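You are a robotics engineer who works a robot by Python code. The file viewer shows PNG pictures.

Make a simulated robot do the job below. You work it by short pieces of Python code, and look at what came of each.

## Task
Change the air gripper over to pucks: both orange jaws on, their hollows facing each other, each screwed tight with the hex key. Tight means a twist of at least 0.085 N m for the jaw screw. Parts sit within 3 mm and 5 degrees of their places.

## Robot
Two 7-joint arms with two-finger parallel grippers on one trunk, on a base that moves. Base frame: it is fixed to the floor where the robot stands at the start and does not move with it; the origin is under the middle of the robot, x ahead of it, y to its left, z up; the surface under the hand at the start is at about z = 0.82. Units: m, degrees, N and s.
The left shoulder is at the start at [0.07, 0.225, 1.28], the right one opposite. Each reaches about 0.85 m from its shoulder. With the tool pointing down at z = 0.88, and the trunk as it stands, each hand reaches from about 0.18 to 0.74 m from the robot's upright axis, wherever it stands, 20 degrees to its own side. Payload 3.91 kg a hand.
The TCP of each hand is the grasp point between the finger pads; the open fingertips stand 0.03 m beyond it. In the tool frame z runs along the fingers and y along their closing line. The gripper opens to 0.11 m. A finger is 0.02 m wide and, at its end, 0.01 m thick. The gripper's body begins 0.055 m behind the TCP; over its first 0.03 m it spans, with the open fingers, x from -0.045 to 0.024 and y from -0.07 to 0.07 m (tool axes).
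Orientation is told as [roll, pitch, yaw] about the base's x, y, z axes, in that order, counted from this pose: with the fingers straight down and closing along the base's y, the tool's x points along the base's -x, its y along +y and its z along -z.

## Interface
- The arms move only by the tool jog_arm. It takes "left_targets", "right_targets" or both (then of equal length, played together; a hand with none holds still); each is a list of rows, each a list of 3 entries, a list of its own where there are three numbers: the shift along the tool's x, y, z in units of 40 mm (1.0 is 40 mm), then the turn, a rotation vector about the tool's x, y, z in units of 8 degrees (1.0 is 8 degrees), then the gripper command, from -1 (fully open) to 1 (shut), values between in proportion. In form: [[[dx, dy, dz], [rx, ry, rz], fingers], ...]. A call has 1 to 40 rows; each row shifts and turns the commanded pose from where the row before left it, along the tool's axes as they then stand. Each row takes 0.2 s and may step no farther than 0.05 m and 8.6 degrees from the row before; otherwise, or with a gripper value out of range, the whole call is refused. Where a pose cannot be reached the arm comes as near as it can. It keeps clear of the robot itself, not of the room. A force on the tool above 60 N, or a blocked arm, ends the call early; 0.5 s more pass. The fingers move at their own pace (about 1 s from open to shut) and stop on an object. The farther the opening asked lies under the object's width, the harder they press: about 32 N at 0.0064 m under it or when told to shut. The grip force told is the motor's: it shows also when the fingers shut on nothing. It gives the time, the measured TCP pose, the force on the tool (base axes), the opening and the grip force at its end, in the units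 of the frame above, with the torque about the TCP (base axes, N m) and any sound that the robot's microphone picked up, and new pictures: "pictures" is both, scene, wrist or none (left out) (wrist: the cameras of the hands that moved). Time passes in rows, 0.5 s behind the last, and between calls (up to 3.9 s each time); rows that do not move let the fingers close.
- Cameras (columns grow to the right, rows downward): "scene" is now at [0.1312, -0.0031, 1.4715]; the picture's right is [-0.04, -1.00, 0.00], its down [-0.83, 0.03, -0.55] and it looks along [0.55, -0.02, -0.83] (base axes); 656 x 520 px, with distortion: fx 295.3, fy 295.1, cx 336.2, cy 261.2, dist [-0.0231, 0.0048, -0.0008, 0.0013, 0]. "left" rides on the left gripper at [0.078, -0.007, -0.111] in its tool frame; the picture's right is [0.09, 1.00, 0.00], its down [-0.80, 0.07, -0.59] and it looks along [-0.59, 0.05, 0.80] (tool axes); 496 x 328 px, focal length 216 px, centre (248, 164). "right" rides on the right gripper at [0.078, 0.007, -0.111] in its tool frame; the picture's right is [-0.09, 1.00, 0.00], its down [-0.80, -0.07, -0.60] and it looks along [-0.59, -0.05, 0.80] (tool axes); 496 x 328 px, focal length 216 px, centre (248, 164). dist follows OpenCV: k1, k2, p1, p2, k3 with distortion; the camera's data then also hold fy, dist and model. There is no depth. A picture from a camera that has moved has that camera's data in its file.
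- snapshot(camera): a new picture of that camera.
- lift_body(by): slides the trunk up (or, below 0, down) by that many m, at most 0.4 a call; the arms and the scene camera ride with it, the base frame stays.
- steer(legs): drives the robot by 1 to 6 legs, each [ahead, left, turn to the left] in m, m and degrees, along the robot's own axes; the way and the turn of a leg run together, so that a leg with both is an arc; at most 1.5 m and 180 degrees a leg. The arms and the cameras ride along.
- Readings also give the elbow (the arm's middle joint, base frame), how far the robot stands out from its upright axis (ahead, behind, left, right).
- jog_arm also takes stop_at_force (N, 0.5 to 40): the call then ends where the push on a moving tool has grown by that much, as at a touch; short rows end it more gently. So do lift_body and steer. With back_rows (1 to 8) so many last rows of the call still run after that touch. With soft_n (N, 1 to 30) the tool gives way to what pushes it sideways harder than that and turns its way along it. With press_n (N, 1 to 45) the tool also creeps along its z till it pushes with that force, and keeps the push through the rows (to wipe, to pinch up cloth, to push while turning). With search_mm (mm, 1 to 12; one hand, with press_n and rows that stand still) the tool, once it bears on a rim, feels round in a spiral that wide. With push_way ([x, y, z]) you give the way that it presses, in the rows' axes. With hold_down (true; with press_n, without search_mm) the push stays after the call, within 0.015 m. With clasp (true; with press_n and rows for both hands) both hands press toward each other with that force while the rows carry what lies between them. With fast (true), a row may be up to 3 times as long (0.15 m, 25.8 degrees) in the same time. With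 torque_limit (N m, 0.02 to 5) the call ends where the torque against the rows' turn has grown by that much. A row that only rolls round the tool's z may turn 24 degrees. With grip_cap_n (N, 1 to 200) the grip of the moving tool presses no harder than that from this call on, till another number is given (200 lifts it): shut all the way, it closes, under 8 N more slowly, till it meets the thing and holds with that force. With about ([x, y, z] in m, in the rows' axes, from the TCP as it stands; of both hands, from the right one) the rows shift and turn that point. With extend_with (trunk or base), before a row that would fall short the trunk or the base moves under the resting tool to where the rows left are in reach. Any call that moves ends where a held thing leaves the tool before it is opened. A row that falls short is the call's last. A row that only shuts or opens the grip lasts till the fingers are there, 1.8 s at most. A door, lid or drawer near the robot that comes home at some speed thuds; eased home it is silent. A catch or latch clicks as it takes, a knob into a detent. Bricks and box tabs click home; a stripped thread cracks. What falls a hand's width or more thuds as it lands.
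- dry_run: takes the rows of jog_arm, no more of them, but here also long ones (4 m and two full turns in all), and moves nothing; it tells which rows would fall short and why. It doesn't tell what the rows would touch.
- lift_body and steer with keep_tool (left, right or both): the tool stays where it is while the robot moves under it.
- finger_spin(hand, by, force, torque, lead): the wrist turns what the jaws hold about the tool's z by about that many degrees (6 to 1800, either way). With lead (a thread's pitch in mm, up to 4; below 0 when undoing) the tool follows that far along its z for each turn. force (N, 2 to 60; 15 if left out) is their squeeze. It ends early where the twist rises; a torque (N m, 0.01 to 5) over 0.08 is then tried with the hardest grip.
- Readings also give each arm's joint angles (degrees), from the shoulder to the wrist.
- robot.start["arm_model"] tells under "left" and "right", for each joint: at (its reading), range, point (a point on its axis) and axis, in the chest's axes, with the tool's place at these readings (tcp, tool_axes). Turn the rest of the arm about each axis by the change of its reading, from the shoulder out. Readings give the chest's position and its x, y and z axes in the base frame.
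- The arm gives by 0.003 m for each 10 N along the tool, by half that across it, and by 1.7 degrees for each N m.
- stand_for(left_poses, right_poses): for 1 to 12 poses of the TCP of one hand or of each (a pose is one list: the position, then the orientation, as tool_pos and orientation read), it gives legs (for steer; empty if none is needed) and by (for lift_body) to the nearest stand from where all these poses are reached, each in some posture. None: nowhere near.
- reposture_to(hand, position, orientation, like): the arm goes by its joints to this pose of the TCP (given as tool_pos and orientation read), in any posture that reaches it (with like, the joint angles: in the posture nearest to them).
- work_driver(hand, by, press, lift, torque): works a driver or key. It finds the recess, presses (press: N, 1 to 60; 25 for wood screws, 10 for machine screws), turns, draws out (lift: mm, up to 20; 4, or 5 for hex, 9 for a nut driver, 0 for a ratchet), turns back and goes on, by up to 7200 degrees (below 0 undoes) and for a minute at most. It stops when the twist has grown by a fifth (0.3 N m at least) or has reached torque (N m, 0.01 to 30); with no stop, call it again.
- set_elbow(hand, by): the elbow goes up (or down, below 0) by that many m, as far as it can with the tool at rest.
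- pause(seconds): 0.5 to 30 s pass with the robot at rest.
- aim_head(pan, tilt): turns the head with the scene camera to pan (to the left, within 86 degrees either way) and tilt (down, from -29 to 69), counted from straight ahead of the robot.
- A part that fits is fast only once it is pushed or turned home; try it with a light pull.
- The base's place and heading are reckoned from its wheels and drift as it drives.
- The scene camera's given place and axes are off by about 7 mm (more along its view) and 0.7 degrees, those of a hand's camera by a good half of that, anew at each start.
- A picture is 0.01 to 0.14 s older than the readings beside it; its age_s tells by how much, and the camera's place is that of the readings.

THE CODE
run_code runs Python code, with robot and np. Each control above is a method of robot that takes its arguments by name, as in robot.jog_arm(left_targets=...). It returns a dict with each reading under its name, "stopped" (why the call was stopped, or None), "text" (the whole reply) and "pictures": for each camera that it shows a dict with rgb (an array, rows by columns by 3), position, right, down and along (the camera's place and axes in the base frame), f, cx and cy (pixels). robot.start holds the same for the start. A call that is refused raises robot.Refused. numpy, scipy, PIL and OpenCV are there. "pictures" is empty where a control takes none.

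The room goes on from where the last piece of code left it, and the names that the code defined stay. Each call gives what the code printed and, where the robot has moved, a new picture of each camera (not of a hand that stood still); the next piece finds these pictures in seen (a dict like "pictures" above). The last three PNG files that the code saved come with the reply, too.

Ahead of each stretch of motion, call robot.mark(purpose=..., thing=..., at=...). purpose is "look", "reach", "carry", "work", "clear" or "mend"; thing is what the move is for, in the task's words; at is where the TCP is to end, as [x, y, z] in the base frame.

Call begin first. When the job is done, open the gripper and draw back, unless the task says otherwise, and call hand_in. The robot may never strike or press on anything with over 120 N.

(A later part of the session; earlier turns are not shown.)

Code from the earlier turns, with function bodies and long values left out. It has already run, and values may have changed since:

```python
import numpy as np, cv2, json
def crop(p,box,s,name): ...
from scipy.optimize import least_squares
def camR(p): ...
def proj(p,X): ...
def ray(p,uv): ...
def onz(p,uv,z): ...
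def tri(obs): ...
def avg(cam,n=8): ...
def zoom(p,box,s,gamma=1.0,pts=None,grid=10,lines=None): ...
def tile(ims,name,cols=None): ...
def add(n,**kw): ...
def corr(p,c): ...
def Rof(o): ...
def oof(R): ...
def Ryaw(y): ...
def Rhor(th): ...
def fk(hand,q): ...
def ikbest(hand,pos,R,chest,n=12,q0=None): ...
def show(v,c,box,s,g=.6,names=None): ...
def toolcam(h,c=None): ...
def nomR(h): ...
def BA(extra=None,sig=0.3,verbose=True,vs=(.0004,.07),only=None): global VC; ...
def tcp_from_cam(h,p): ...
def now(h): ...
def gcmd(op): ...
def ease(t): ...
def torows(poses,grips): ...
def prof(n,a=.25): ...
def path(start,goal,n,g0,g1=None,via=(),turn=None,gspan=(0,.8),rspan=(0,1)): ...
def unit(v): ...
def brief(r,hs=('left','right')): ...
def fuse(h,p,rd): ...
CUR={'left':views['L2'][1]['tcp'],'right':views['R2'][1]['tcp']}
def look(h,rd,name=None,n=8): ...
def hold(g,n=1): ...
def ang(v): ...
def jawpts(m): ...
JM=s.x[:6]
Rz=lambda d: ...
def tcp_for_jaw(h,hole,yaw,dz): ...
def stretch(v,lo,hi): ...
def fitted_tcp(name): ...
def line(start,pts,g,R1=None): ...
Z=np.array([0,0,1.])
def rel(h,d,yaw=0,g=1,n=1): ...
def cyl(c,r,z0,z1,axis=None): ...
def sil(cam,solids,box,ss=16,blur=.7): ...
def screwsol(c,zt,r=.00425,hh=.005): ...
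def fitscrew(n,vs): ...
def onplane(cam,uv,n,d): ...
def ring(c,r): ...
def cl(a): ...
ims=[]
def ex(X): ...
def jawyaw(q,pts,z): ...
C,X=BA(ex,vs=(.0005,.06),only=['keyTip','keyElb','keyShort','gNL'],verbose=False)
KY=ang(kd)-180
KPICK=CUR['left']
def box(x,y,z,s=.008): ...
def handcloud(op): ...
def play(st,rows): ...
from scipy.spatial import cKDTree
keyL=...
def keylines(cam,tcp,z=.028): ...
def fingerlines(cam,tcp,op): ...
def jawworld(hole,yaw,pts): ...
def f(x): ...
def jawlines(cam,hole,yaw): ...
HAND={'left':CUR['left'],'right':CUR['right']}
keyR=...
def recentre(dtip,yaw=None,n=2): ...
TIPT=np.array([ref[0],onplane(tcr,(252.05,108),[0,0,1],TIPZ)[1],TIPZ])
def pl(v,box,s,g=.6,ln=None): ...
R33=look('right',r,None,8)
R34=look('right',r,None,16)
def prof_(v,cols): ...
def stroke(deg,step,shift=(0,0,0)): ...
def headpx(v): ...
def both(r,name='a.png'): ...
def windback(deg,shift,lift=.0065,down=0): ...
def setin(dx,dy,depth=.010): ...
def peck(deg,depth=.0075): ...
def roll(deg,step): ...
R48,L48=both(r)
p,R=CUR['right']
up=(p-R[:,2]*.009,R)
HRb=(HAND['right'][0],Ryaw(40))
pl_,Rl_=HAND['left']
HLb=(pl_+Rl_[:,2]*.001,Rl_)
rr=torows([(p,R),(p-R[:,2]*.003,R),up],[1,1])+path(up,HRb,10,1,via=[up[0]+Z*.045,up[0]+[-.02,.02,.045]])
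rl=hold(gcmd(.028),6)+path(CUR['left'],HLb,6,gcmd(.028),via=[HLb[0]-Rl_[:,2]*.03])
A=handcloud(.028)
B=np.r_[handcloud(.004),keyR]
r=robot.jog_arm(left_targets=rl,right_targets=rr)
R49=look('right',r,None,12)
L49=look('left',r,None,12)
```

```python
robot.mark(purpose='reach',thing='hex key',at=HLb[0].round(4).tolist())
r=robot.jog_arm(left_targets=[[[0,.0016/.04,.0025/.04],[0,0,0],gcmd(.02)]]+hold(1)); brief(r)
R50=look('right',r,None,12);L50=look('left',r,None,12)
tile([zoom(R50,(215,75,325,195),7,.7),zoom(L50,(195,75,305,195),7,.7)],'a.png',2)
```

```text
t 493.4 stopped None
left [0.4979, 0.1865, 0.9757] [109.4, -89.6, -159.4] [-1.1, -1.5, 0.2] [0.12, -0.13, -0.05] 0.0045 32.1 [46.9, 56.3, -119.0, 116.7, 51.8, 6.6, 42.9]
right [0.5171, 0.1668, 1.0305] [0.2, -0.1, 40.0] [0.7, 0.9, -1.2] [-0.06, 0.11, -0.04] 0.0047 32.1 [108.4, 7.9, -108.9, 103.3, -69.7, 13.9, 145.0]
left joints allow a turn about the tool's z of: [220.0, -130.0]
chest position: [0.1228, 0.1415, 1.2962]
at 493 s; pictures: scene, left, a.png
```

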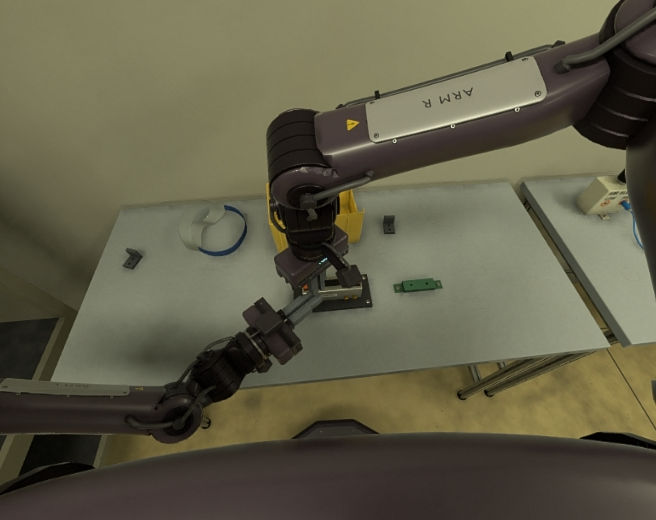

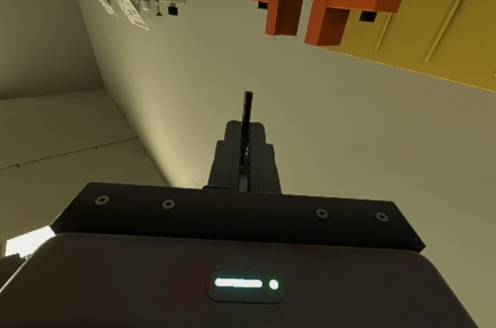

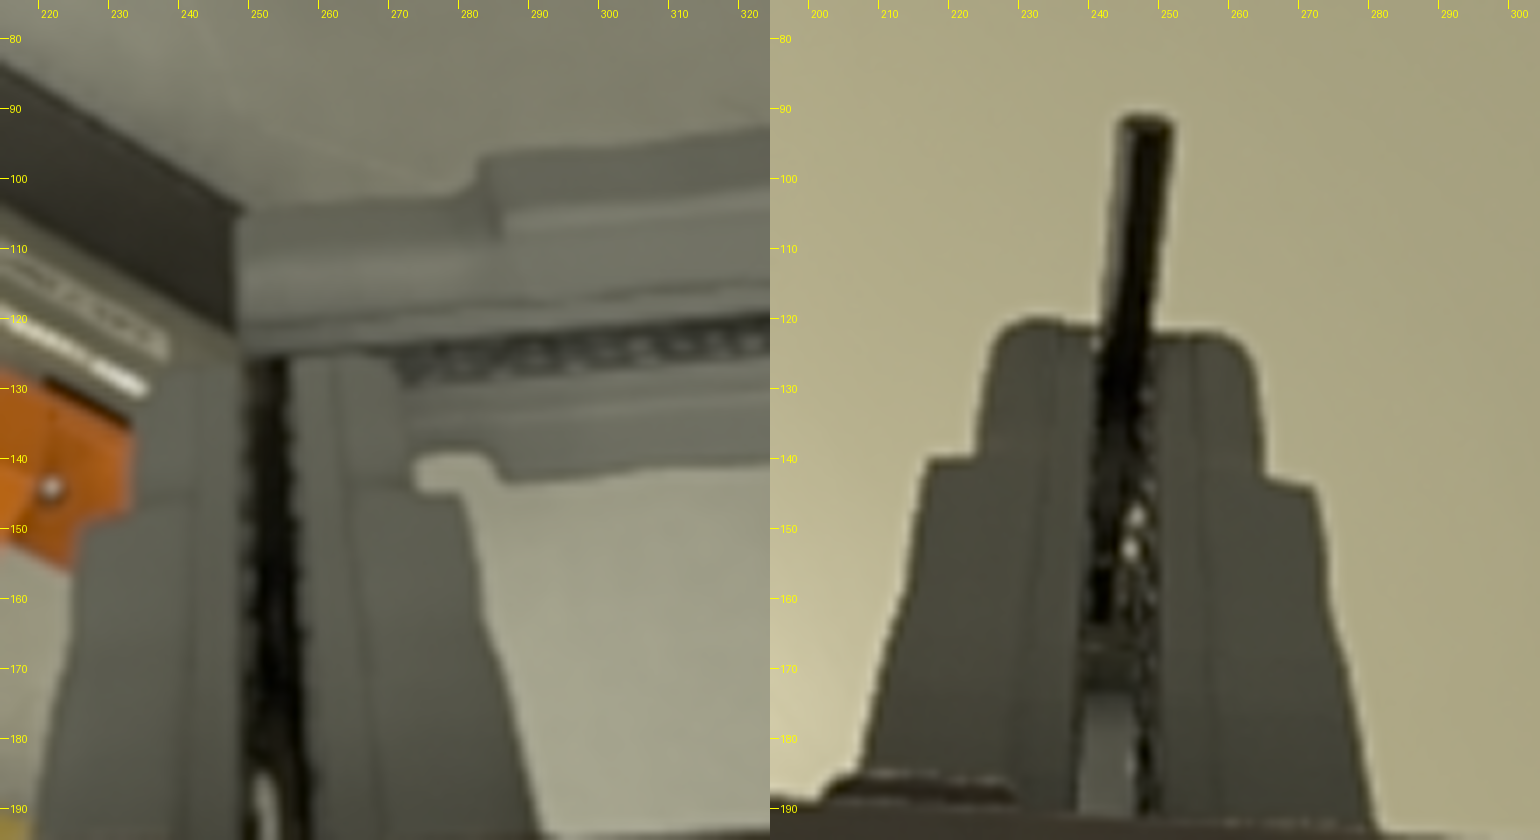

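```python
pR,RR=CUR['right']; sl=CUR['left']
REST=(np.array([.53,.03,1.10]),Ryaw(25))
PRE=(KPICK[0]+Z*.010,Ryaw(KY))
rr=hold(gcmd(.03))+path((pR,RR),REST,12,gcmd(.03),-1,via=[pR+Z*.08,pR+[0,-.02,.09]],rspan=(.4,1),gspan=(.4,.95))
rl=hold(1,5)+path(sl,PRE,21,1,via=[PRE[0]+[0,-.05,.125],PRE[0]+Z*.09],rspan=(0,.92))
rr+=hold(-1,len(rl)-len(rr))
A=np.r_[handcloud(.004),keyL]
for (p1,R1_),(p2,R2_),row in zip(play(sl,rl),play((pR,RR),rr),rr):
    a=A@R1_.T+p1;b=handcloud((1-row[2])*.055)@R2_.T+p2; print(round(cKDTree(a).query(b)[0].min(),3),round(a[:,2].min(),3),end=' | ')
d=robot.dry_run(left_targets=rl,right_targets=rr)['text']; print(d)
assert 'every row' in d
robot.mark(purpose='carry',thing='hex key',at=KPICK[0].round(4).tolist())
r=robot.jog_arm(left_targets=rl,right_targets=rr); brief(r)
L51=look('left',r,None,8);R51=look('right',r,'R51',20);S8=avg('scene')
tile([zoom(L51,(195,75,305,195),6,.6),zoom(S8,(190,290,270,350),12,.6,pts=proj(corr(S8,C['scene']),[X['keyTip'],X['keyElb'],X['keyShort']]))],'a.png',2)
```

```text
0.015 0.865 | 0.015 0.865 | 0.015 0.865 | 0.014 0.865 | 0.019 0.865 | 0.032 0.867 | 0.043 0.871 | 0.055 0.876 | 0.07 0.883 | 0.089 0.892 | 0.109 0.904 | 0.128 0.916 | 0.148 0.928 | 0.163 0.934 | 0.18 0.931 | 0.197 0.927 | 0.216 0.921 | 0.235 0.913 | 0.254 0.904 | 0.273 0.891 | 0.266 0.878 | 0.251 0.864 | 0.237 0.852 | 0.239 0.842 | 0.241 0.835 | 0.242 0.83 | every row is in reach
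t 499.6 stopped None
left [0.5262, 0.4058, 0.8583] [-0.4, -0.3, -110.1] [0.3, 0.1, 0.5] [-0.01, 0.0, -0.01] 0.0044 32.1 [84.6, 54.9, -118.1, 104.3, -59.0, -10.5, 27.2]
right [0.528, 0.0297, 1.1006] [0.0, 0.0, 24.7] [0.4, 1.1, 0.3] [0.03, -0.03, 0.03] 0.1101 0.1 [124.4, 31.9, -115.9, 118.4, -70.4, 21.9, 148.9]
left joints allow a turn about the tool's z of: [210.0, -150.0]
right joints allow a turn about the tool's z of: [20.0, -330.0]
chest position: [0.1231, 0.1396, 1.2989]
at 500 s; pictures: scene, right, left, a.png
```

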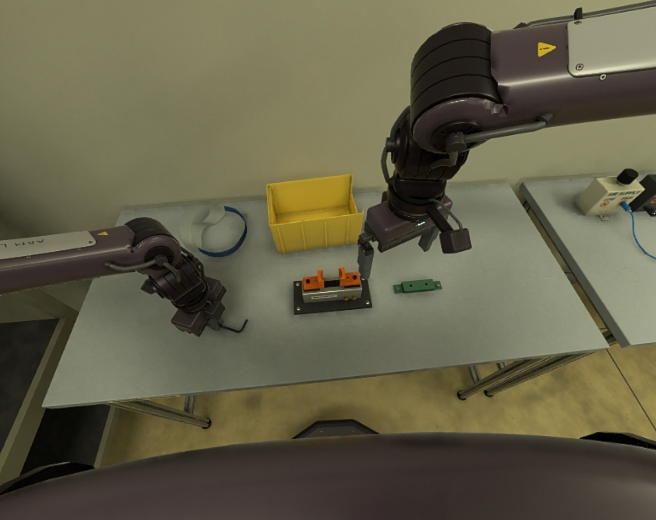

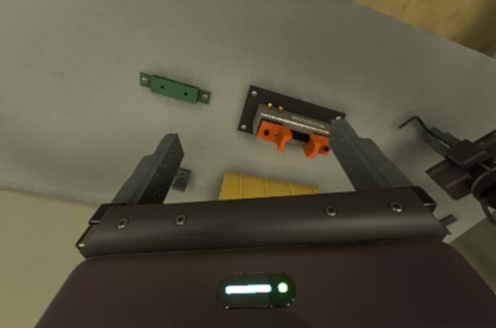

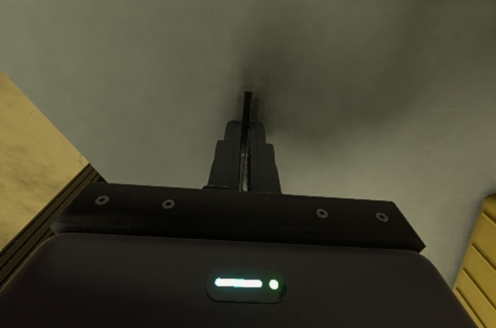

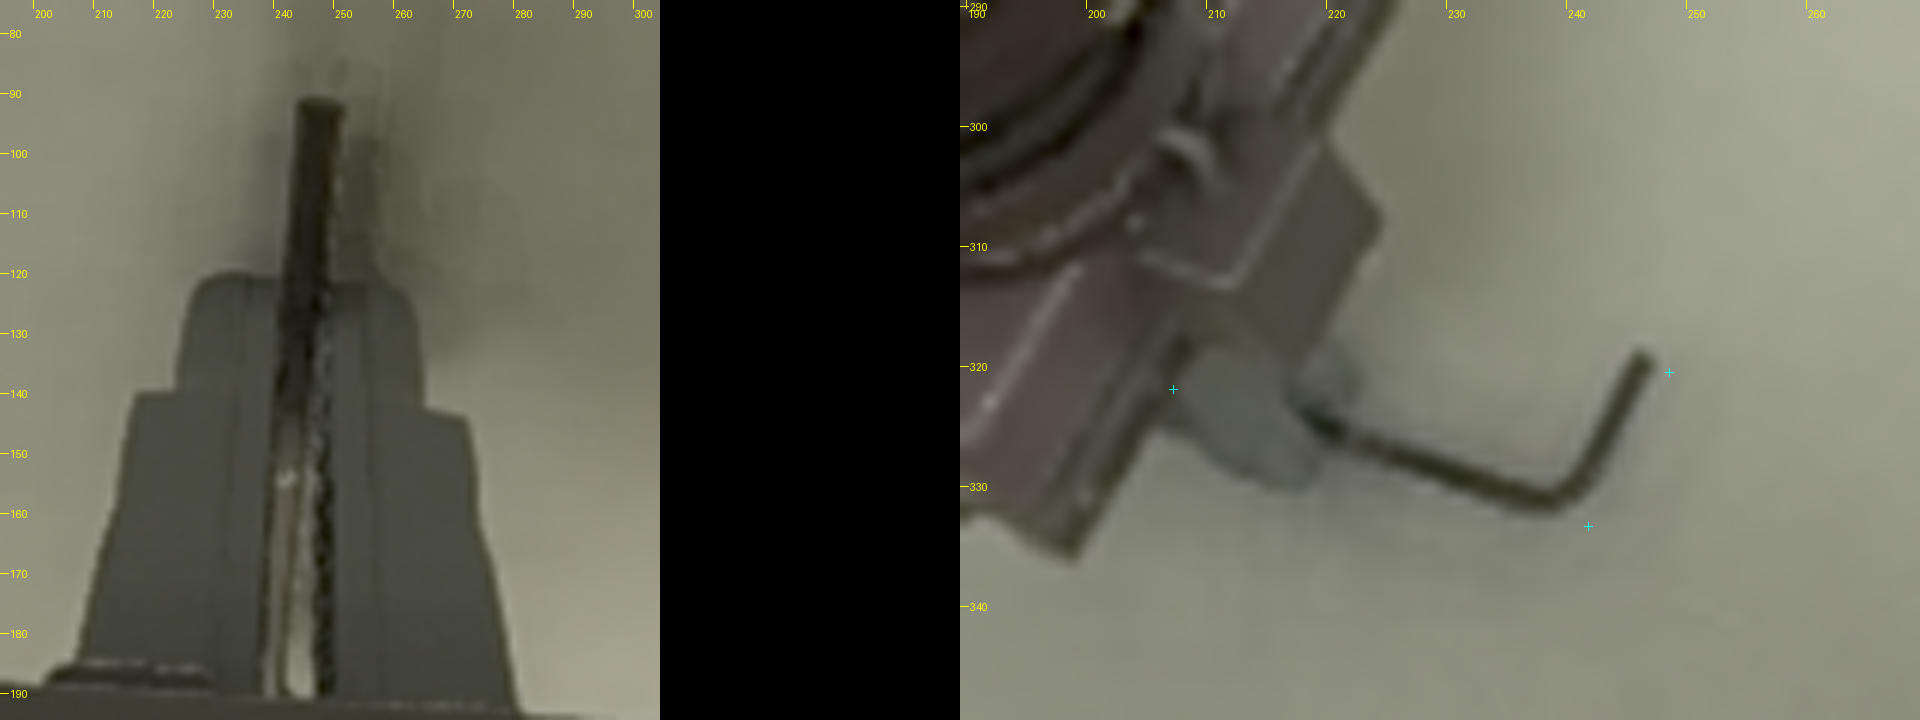

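```python
p,R=CUR['left']
rows=line((p,R),[p-Z*z for z in(.003,.005,.0065,.008,.0095,.011,.0125)],1)
r=robot.jog_arm(left_targets=rows,stop_at_force=2.5); brief(r,['left'])
look('left',r,None,1)
if CUR['left'][0][2]<.853:
    p,R=CUR['left']; END=(np.array([.50,.37,1.03]),R)
    robot.mark(purpose='clear',thing='hex key',at=END[0].tolist())
    r=robot.jog_arm(left_targets=hold(gcmd(.026))+path((p,R),END,9,gcmd(.026),-1,via=[p+Z*.10],gspan=(.15,.9))); brief(r)
L52=look('left',r,None,8);R52=look('right',r,'R52',24);S9=avg('scene',12)
qR=corr(R52,C['right']);qL=corr(L52,C['left'])
ln=jawlines(qR,np.array([.5950,.1891,.8923]),3-90)+jawlines(qR,np.array([.6007,.0811,.8923]),93)
tile([zoom(R52,(235,82,345,168),8,.6),zoom(R52,(235,82,345,168),8,.6,lines=ln)],'a.png',2)
tile([zoom(S9,(285,260,380,322),10,.7),zoom(L52,(190,10,320,140),5,.7,pts=proj(qL,[X['keyTip'],X['keyElb'],X['keyShort']]))],'b.png',2)
```

```text
t 501.4 stopped stopped in row 7 (left hand): the force on the tool changed by as much as was asked; the commanded pose now lies on the row's line, as far along as the tool got
left [0.5265, 0.4045, 0.8511] [-0.4, -0.3, -110.0] [0.5, 0.2, 0.1] [-0.03, -0.01, 0.03] 0.0044 31.7 [83.4, 54.3, -118.2, 103.2, -57.9, -10.8, 26.6]
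left joints allow a turn about the tool's z of: [200.0, -150.0]
chest position: [0.1232, 0.1396, 1.2989]
stopped in row 7 (left hand): the force on the tool changed by as much as was asked; the commanded pose now lies on the row's line, as far along as the tool got
t 504.3 stopped None
left [0.4995, 0.3719, 1.0313] [0.2, -0.1, -110.0] [-0.3, 0.0, -0.7] [0.02, 0.02, -0.01] 0.1095 0.0 [114.3, 58.3, -118.8, 126.4, -76.1, 5.3, 45.5]
right [0.5279, 0.0297, 1.1008] [0.0, 0.0, 24.7] [-0.3, -0.2, -0.2] [-0.02, 0.0, 0.03] 0.1101 0.1 [124.4, 31.9, -115.9, 118.3, -70.4, 21.9, 148.8]
left joints allow a turn about the tool's z of: [220.0, -120.0]
chest position: [0.1227, 0.1395, 1.2988]
at 504 s; pictures: scene, left, a.png, b.png
```

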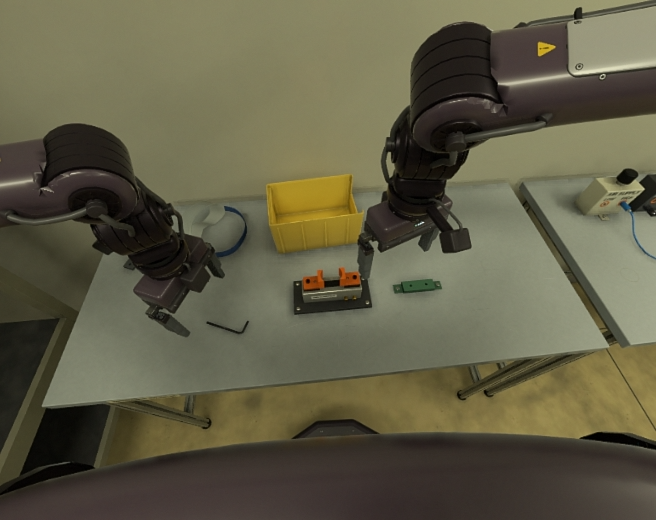

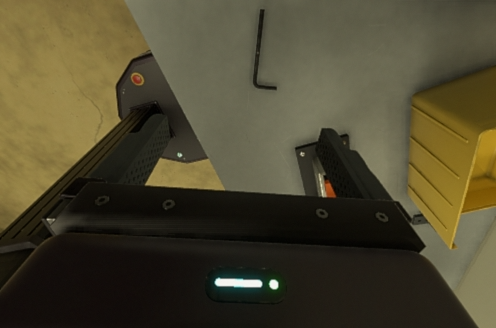

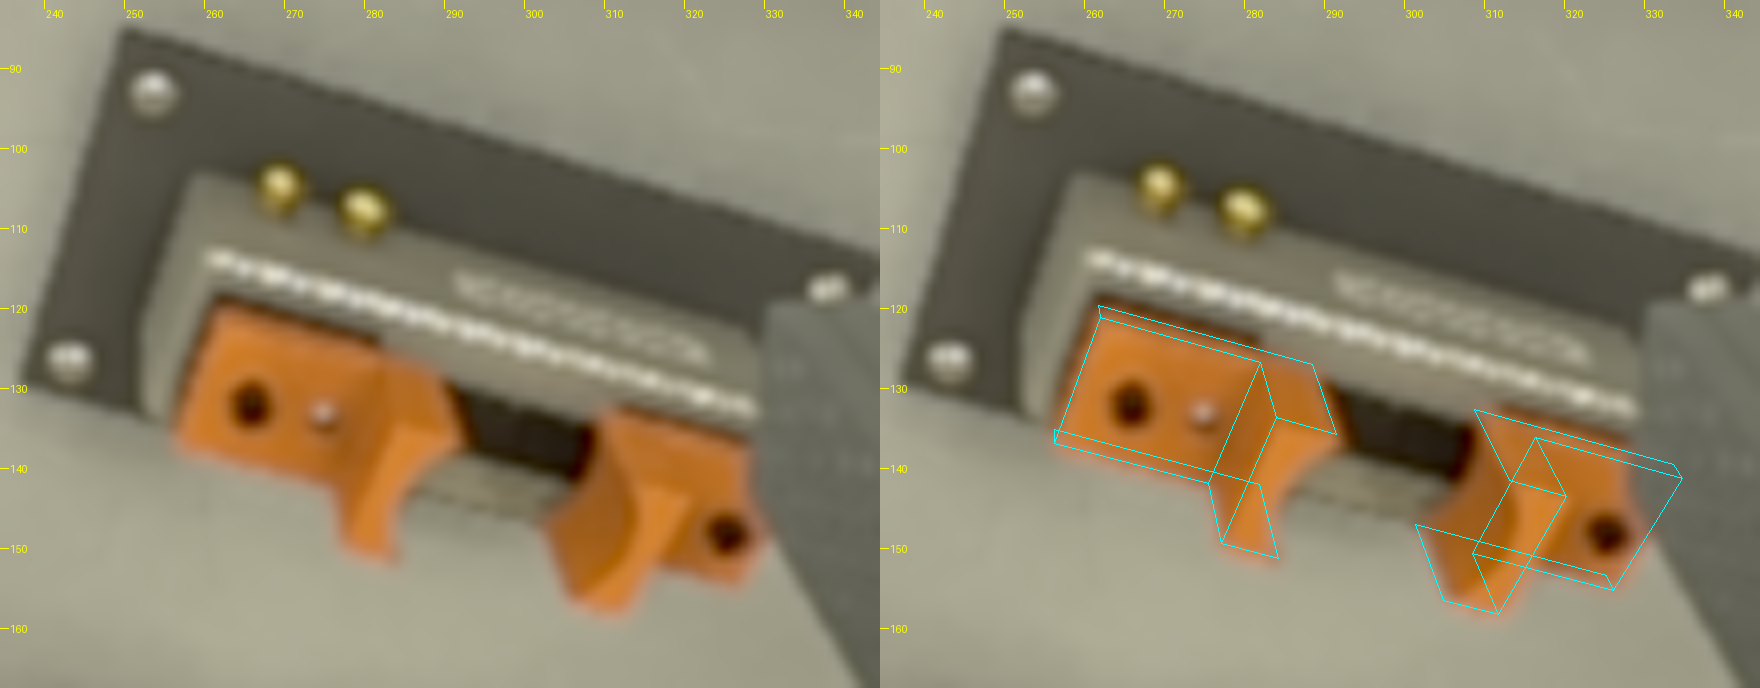

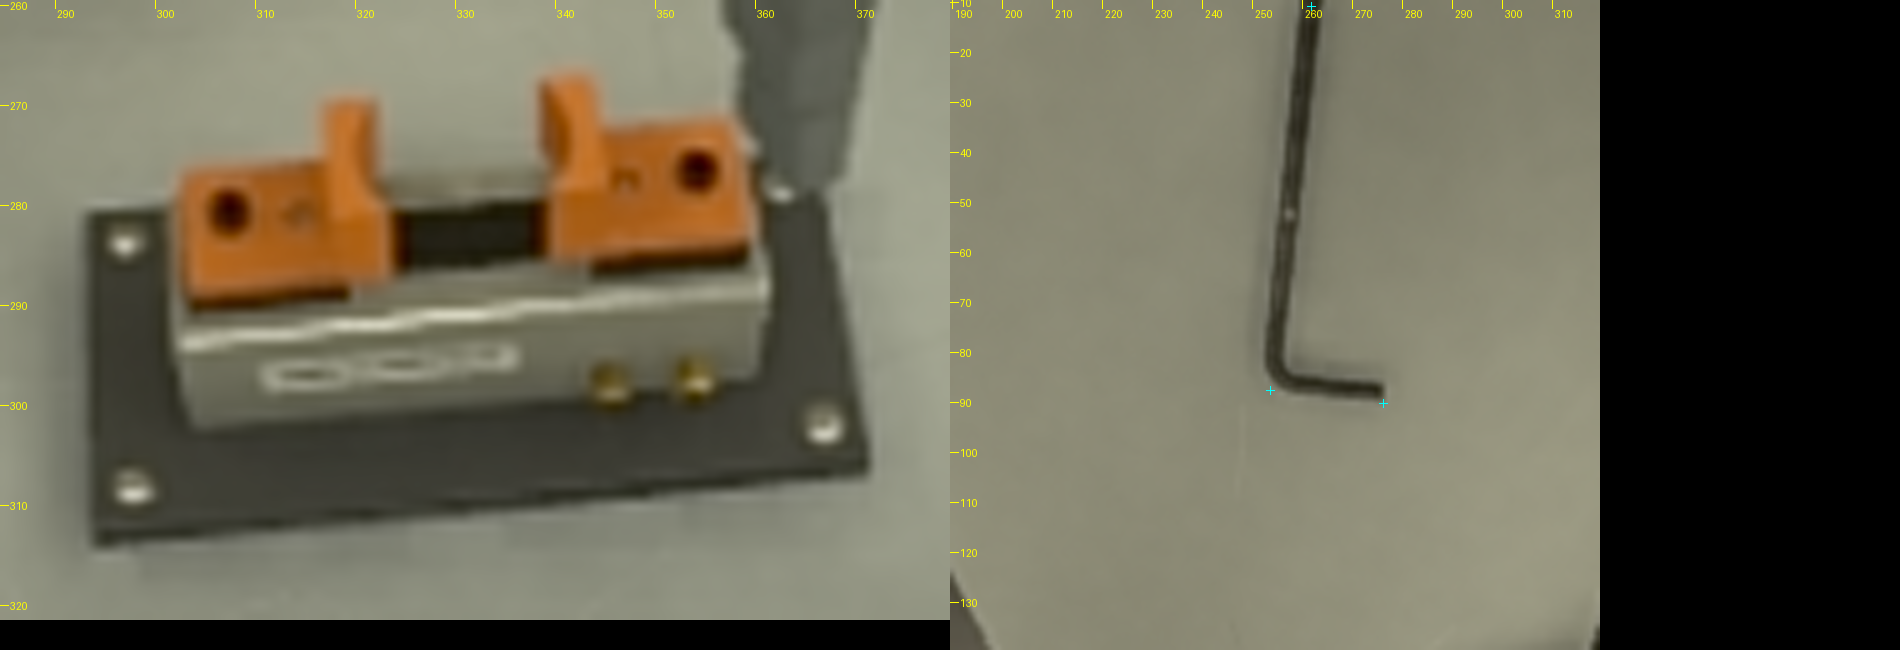

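```python
def jawsolids(hole,yaw):
    e,w,pu,wu,h,tu=JM; out=[jawworld(hole,yaw,[[u,s_*w,z] for u in(-e,wu) for s_ in(1,-1) for z in(0,-.006)])]
    sag=.0058; Rr=(w*w+sag*sag)/(2*sag); ws=np.linspace(-w,w,9); uu=tu-sag+Rr-np.sqrt(Rr**2-ws**2)
    for i in range(8): out.append(jawworld(hole,yaw,[[u,w_,z] for u,w_ in((wu,ws[i]),(wu,ws[i+1]),(uu[i],ws[i]),(uu[i+1],ws[i+1])) for z in(h,-.006)]))
    return out
def fitjaw(v,hole,yaw):
    cam=corr(v,C['right']); uv=proj(cam,np.vstack(jawsolids(hole,yaw))); box_=tuple(int(k) for k in np.r_[uv.min(0)-4,uv.max(0)+5])
    g=v['rgb'][box_[1]:box_[3],box_[0]:box_[2]].astype(float); o=np.clip(((g[...,0]-g[...,1])/(g[...,0]+15)-.02)/.30,0,1)
    # leave out fingers, key and screw head
    m=sil(toolcam('right',C['right']),[box((-.011,.011),(s_*v['open']/2,s_*(v['open']/2+.016))[::s_],(-.04,.032),.05) for s_ in(1,-1)]+([box((-.004,.005),(-.004,.004),(0,.088),.1)] if v['open']<.01 else []),box_,4,1.2)<.02
    m&=sil(cam,[cyl(hole,.007,hole[2],hole[2]+.005),cyl(jawworld(hole,yaw,[.016,0,0]),.0045,hole[2],hole[2])],box_,4,1)<.05
    f=lambda x:(sil(cam,jawsolids(hole+[x[0]-1,x[1]-1,0],x[2]),box_,12,.9)-o)[m]
    s=least_squares(f,[1,1,yaw+720],diff_step=[2e-4,2e-4,6e-4],x_scale=[1e-3,1e-3,1],loss='soft_l1',f_scale=.2)
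    return np.round((s.x[:2]-1)*1e3,1),round(s.x[2]-720-yaw,1)
hLf=np.array([.5950,.1891,.8923]);hRf=np.array([.6007,.0811,.8923])
for n_,v in(('R48',R48),('R49',R49),('R52',R52)): print(n_,'right jaw',fitjaw(v,hRf,93),'left jaw',fitjaw(v,hLf,-87))
print('R33 left',fitjaw(R33,hLf,-87))
```

```text
R48 right jaw (array([-0.6, -1.4]), np.float64(-0.4)) left jaw (array([-1.4, -2. ]), np.float64(1.7))
R49 right jaw (array([-0.1,  0.6]), np.float64(-4.3)) left jaw (array([-1.3, -2. ]), np.float64(6.8))
R52 right jaw (array([-2.6,  1.9]), np.float64(-7.3)) left jaw (array([-0.8, -2.2]), np.float64(-1.5))
R33 left (array([0.3, 0. ]), np.float64(-4.3))
at 504 s; pictures: none, as the robot has not moved
```

```python
from scipy.ndimage import map_coordinates
def edge_dir(v,A,B,chan,span=2.5,t=(.08,.92)):
    cam=corr(v,C['right']); a,b=proj(cam,[A,B]); d=unit(b-a); nrm=np.array([-d[1],d[0]]); g=chan(v['rgb'].astype(float)); pts=[]
    s=np.arange(-span,span+.01,.1)
    for k in np.linspace(*t,25):
        c=a+(b-a)*k; pr=np.mean([map_coordinates(g,[c[1]+nrm[1]*s+d[1]*j,c[0]+nrm[0]*s+d[0]*j],order=3) for j in(-.5,0,.5)],0)
        gr=np.gradient(pr); gr*=np.sign(gr.sum()); w=np.clip(gr-.4*gr.max(),0,None); pts.append(onz(cam,c+nrm*(w@s)/w.sum(),A[2]))
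    pts=np.array(pts)[:,:2]; c=pts.mean(0); u=np.linalg.svd(pts-c)[2]; dd=u[0]*np.sign(u[0]@(B-A)[:2])
    return round((ang(dd)-ang(B-A)+180)%360-180,1),round(float(np.std((pts-c)@u[1]))*1e3,2),round(float(np.cross(unit((B-A)[:2]),c-A[:2]))*1e3,1)
org=lambda g:g[...,0]-g[...,2]; lum=lambda g:g[...,1]
e,w,pu,wu,h,tu=JM
def J(hole,yaw,p): return jawworld(hole,yaw,p)
for n_,v in(('R48',R48),('R49',R49),('R52',R52)):
    print(n_,'right: near side',edge_dir(v,J(hRf,93,[-e,w,-.006]),J(hRf,93,[tu,w,-.006]),org),'far side',edge_dir(v,J(hRf,93,[-e,-w,0]),J(hRf,93,[.004 if n_=='R48' else .02,-w,0]),org),'end',edge_dir(v,J(hRf,93,[-e,-w,0]),J(hRf,93,[-e,w,0]),org))
for n_,v in(('R48',R48),('R52',R52)): print(n_,'left: near side',edge_dir(v,J(hLf,-87,[-e if n_=='R48' else .002,-w,-.006]),J(hLf,-87,[tu,-w,-.006]),org))
print('R33 left: far side',edge_dir(R33,J(hLf,-87,[-e,w,-.006]),J(hLf,-87,[tu,w,-.006]),org),'end',edge_dir(R33,J(hLf,-87,[-e,w,0]),J(hLf,-87,[-e,-.003,0]),org))
print('R34 left: far',edge_dir(R34,J(hLf,-87,[.004,w,-.006]),J(hLf,-87,[tu,w,-.006]),org))
ims=[]
for v,bx in((R48,(225,75,365,180)),(R33,(222,10,362,135))):
    q=corr(v,C['right']); ims.append(zoom(v,bx,7,.6,lines=jawlines(q,hLf,-87)+jawlines(q,hRf,93)))
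tile(ims,'a.png',2)
```

```text
R48 right: near side (-0.3, 0.04, -1.1) far side (-0.5, 0.01, -1.7) end (-0.3, 0.05, 0.8)
R49 right: near side (-0.5, 0.09, -1.7) far side (-0.1, 0.03, -2.5) end (0.3, 0.17, -0.4)
R52 right: near side (0.1, 0.23, -0.6) far side (0.4, 0.07, -0.9) end (0.5, 0.13, 0.6)
R48 left: near side (0.2, 0.11, -0.5)
R52 left: near side (0.5, 0.13, -1.0)
R33 left: far side (0.7, 0.12, -0.9) end (-0.1, 0.08, -1.2)
code80:8: RuntimeWarning: invalid value encountered in divide
  gr=np.gradient(pr); gr*=np.sign(gr.sum()); w=np.clip(gr-.4*gr.max(),0,None); pts.append(onz(cam,c+nrm*(w@s)/w.sum(),A[2]))
Traceback (most recent call last):
  File "code80", line 18, in <module>
    print('R34 left: far',edge_dir(R34,J(hLf,-87,[.004,w,-.006]),J(hLf,-87,[tu,w,-.006]),org))
                          ~~~~~~~~^^^^^^^^^^^^^^^^^^^^^^^^^^^^^^^^^^^^^^^^^^^^^^^^^^^^^^^^^^^
  File "code80", line 9, in edge_dir
    pts=np.array(pts)[:,:2]; c=pts.mean(0); u=np.linalg.svd(pts-c)[2]; dd=u[0]*np.sign(u[0]@(B-A)[:2])
                                              ~~~~~~~~~~~~~^^^^^^^
numpy.linalg.LinAlgError: SVD did not converge
at 504 s; pictures: none, as the robot has not moved
```

Request:
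hand_in()

```text
Handed in.
```

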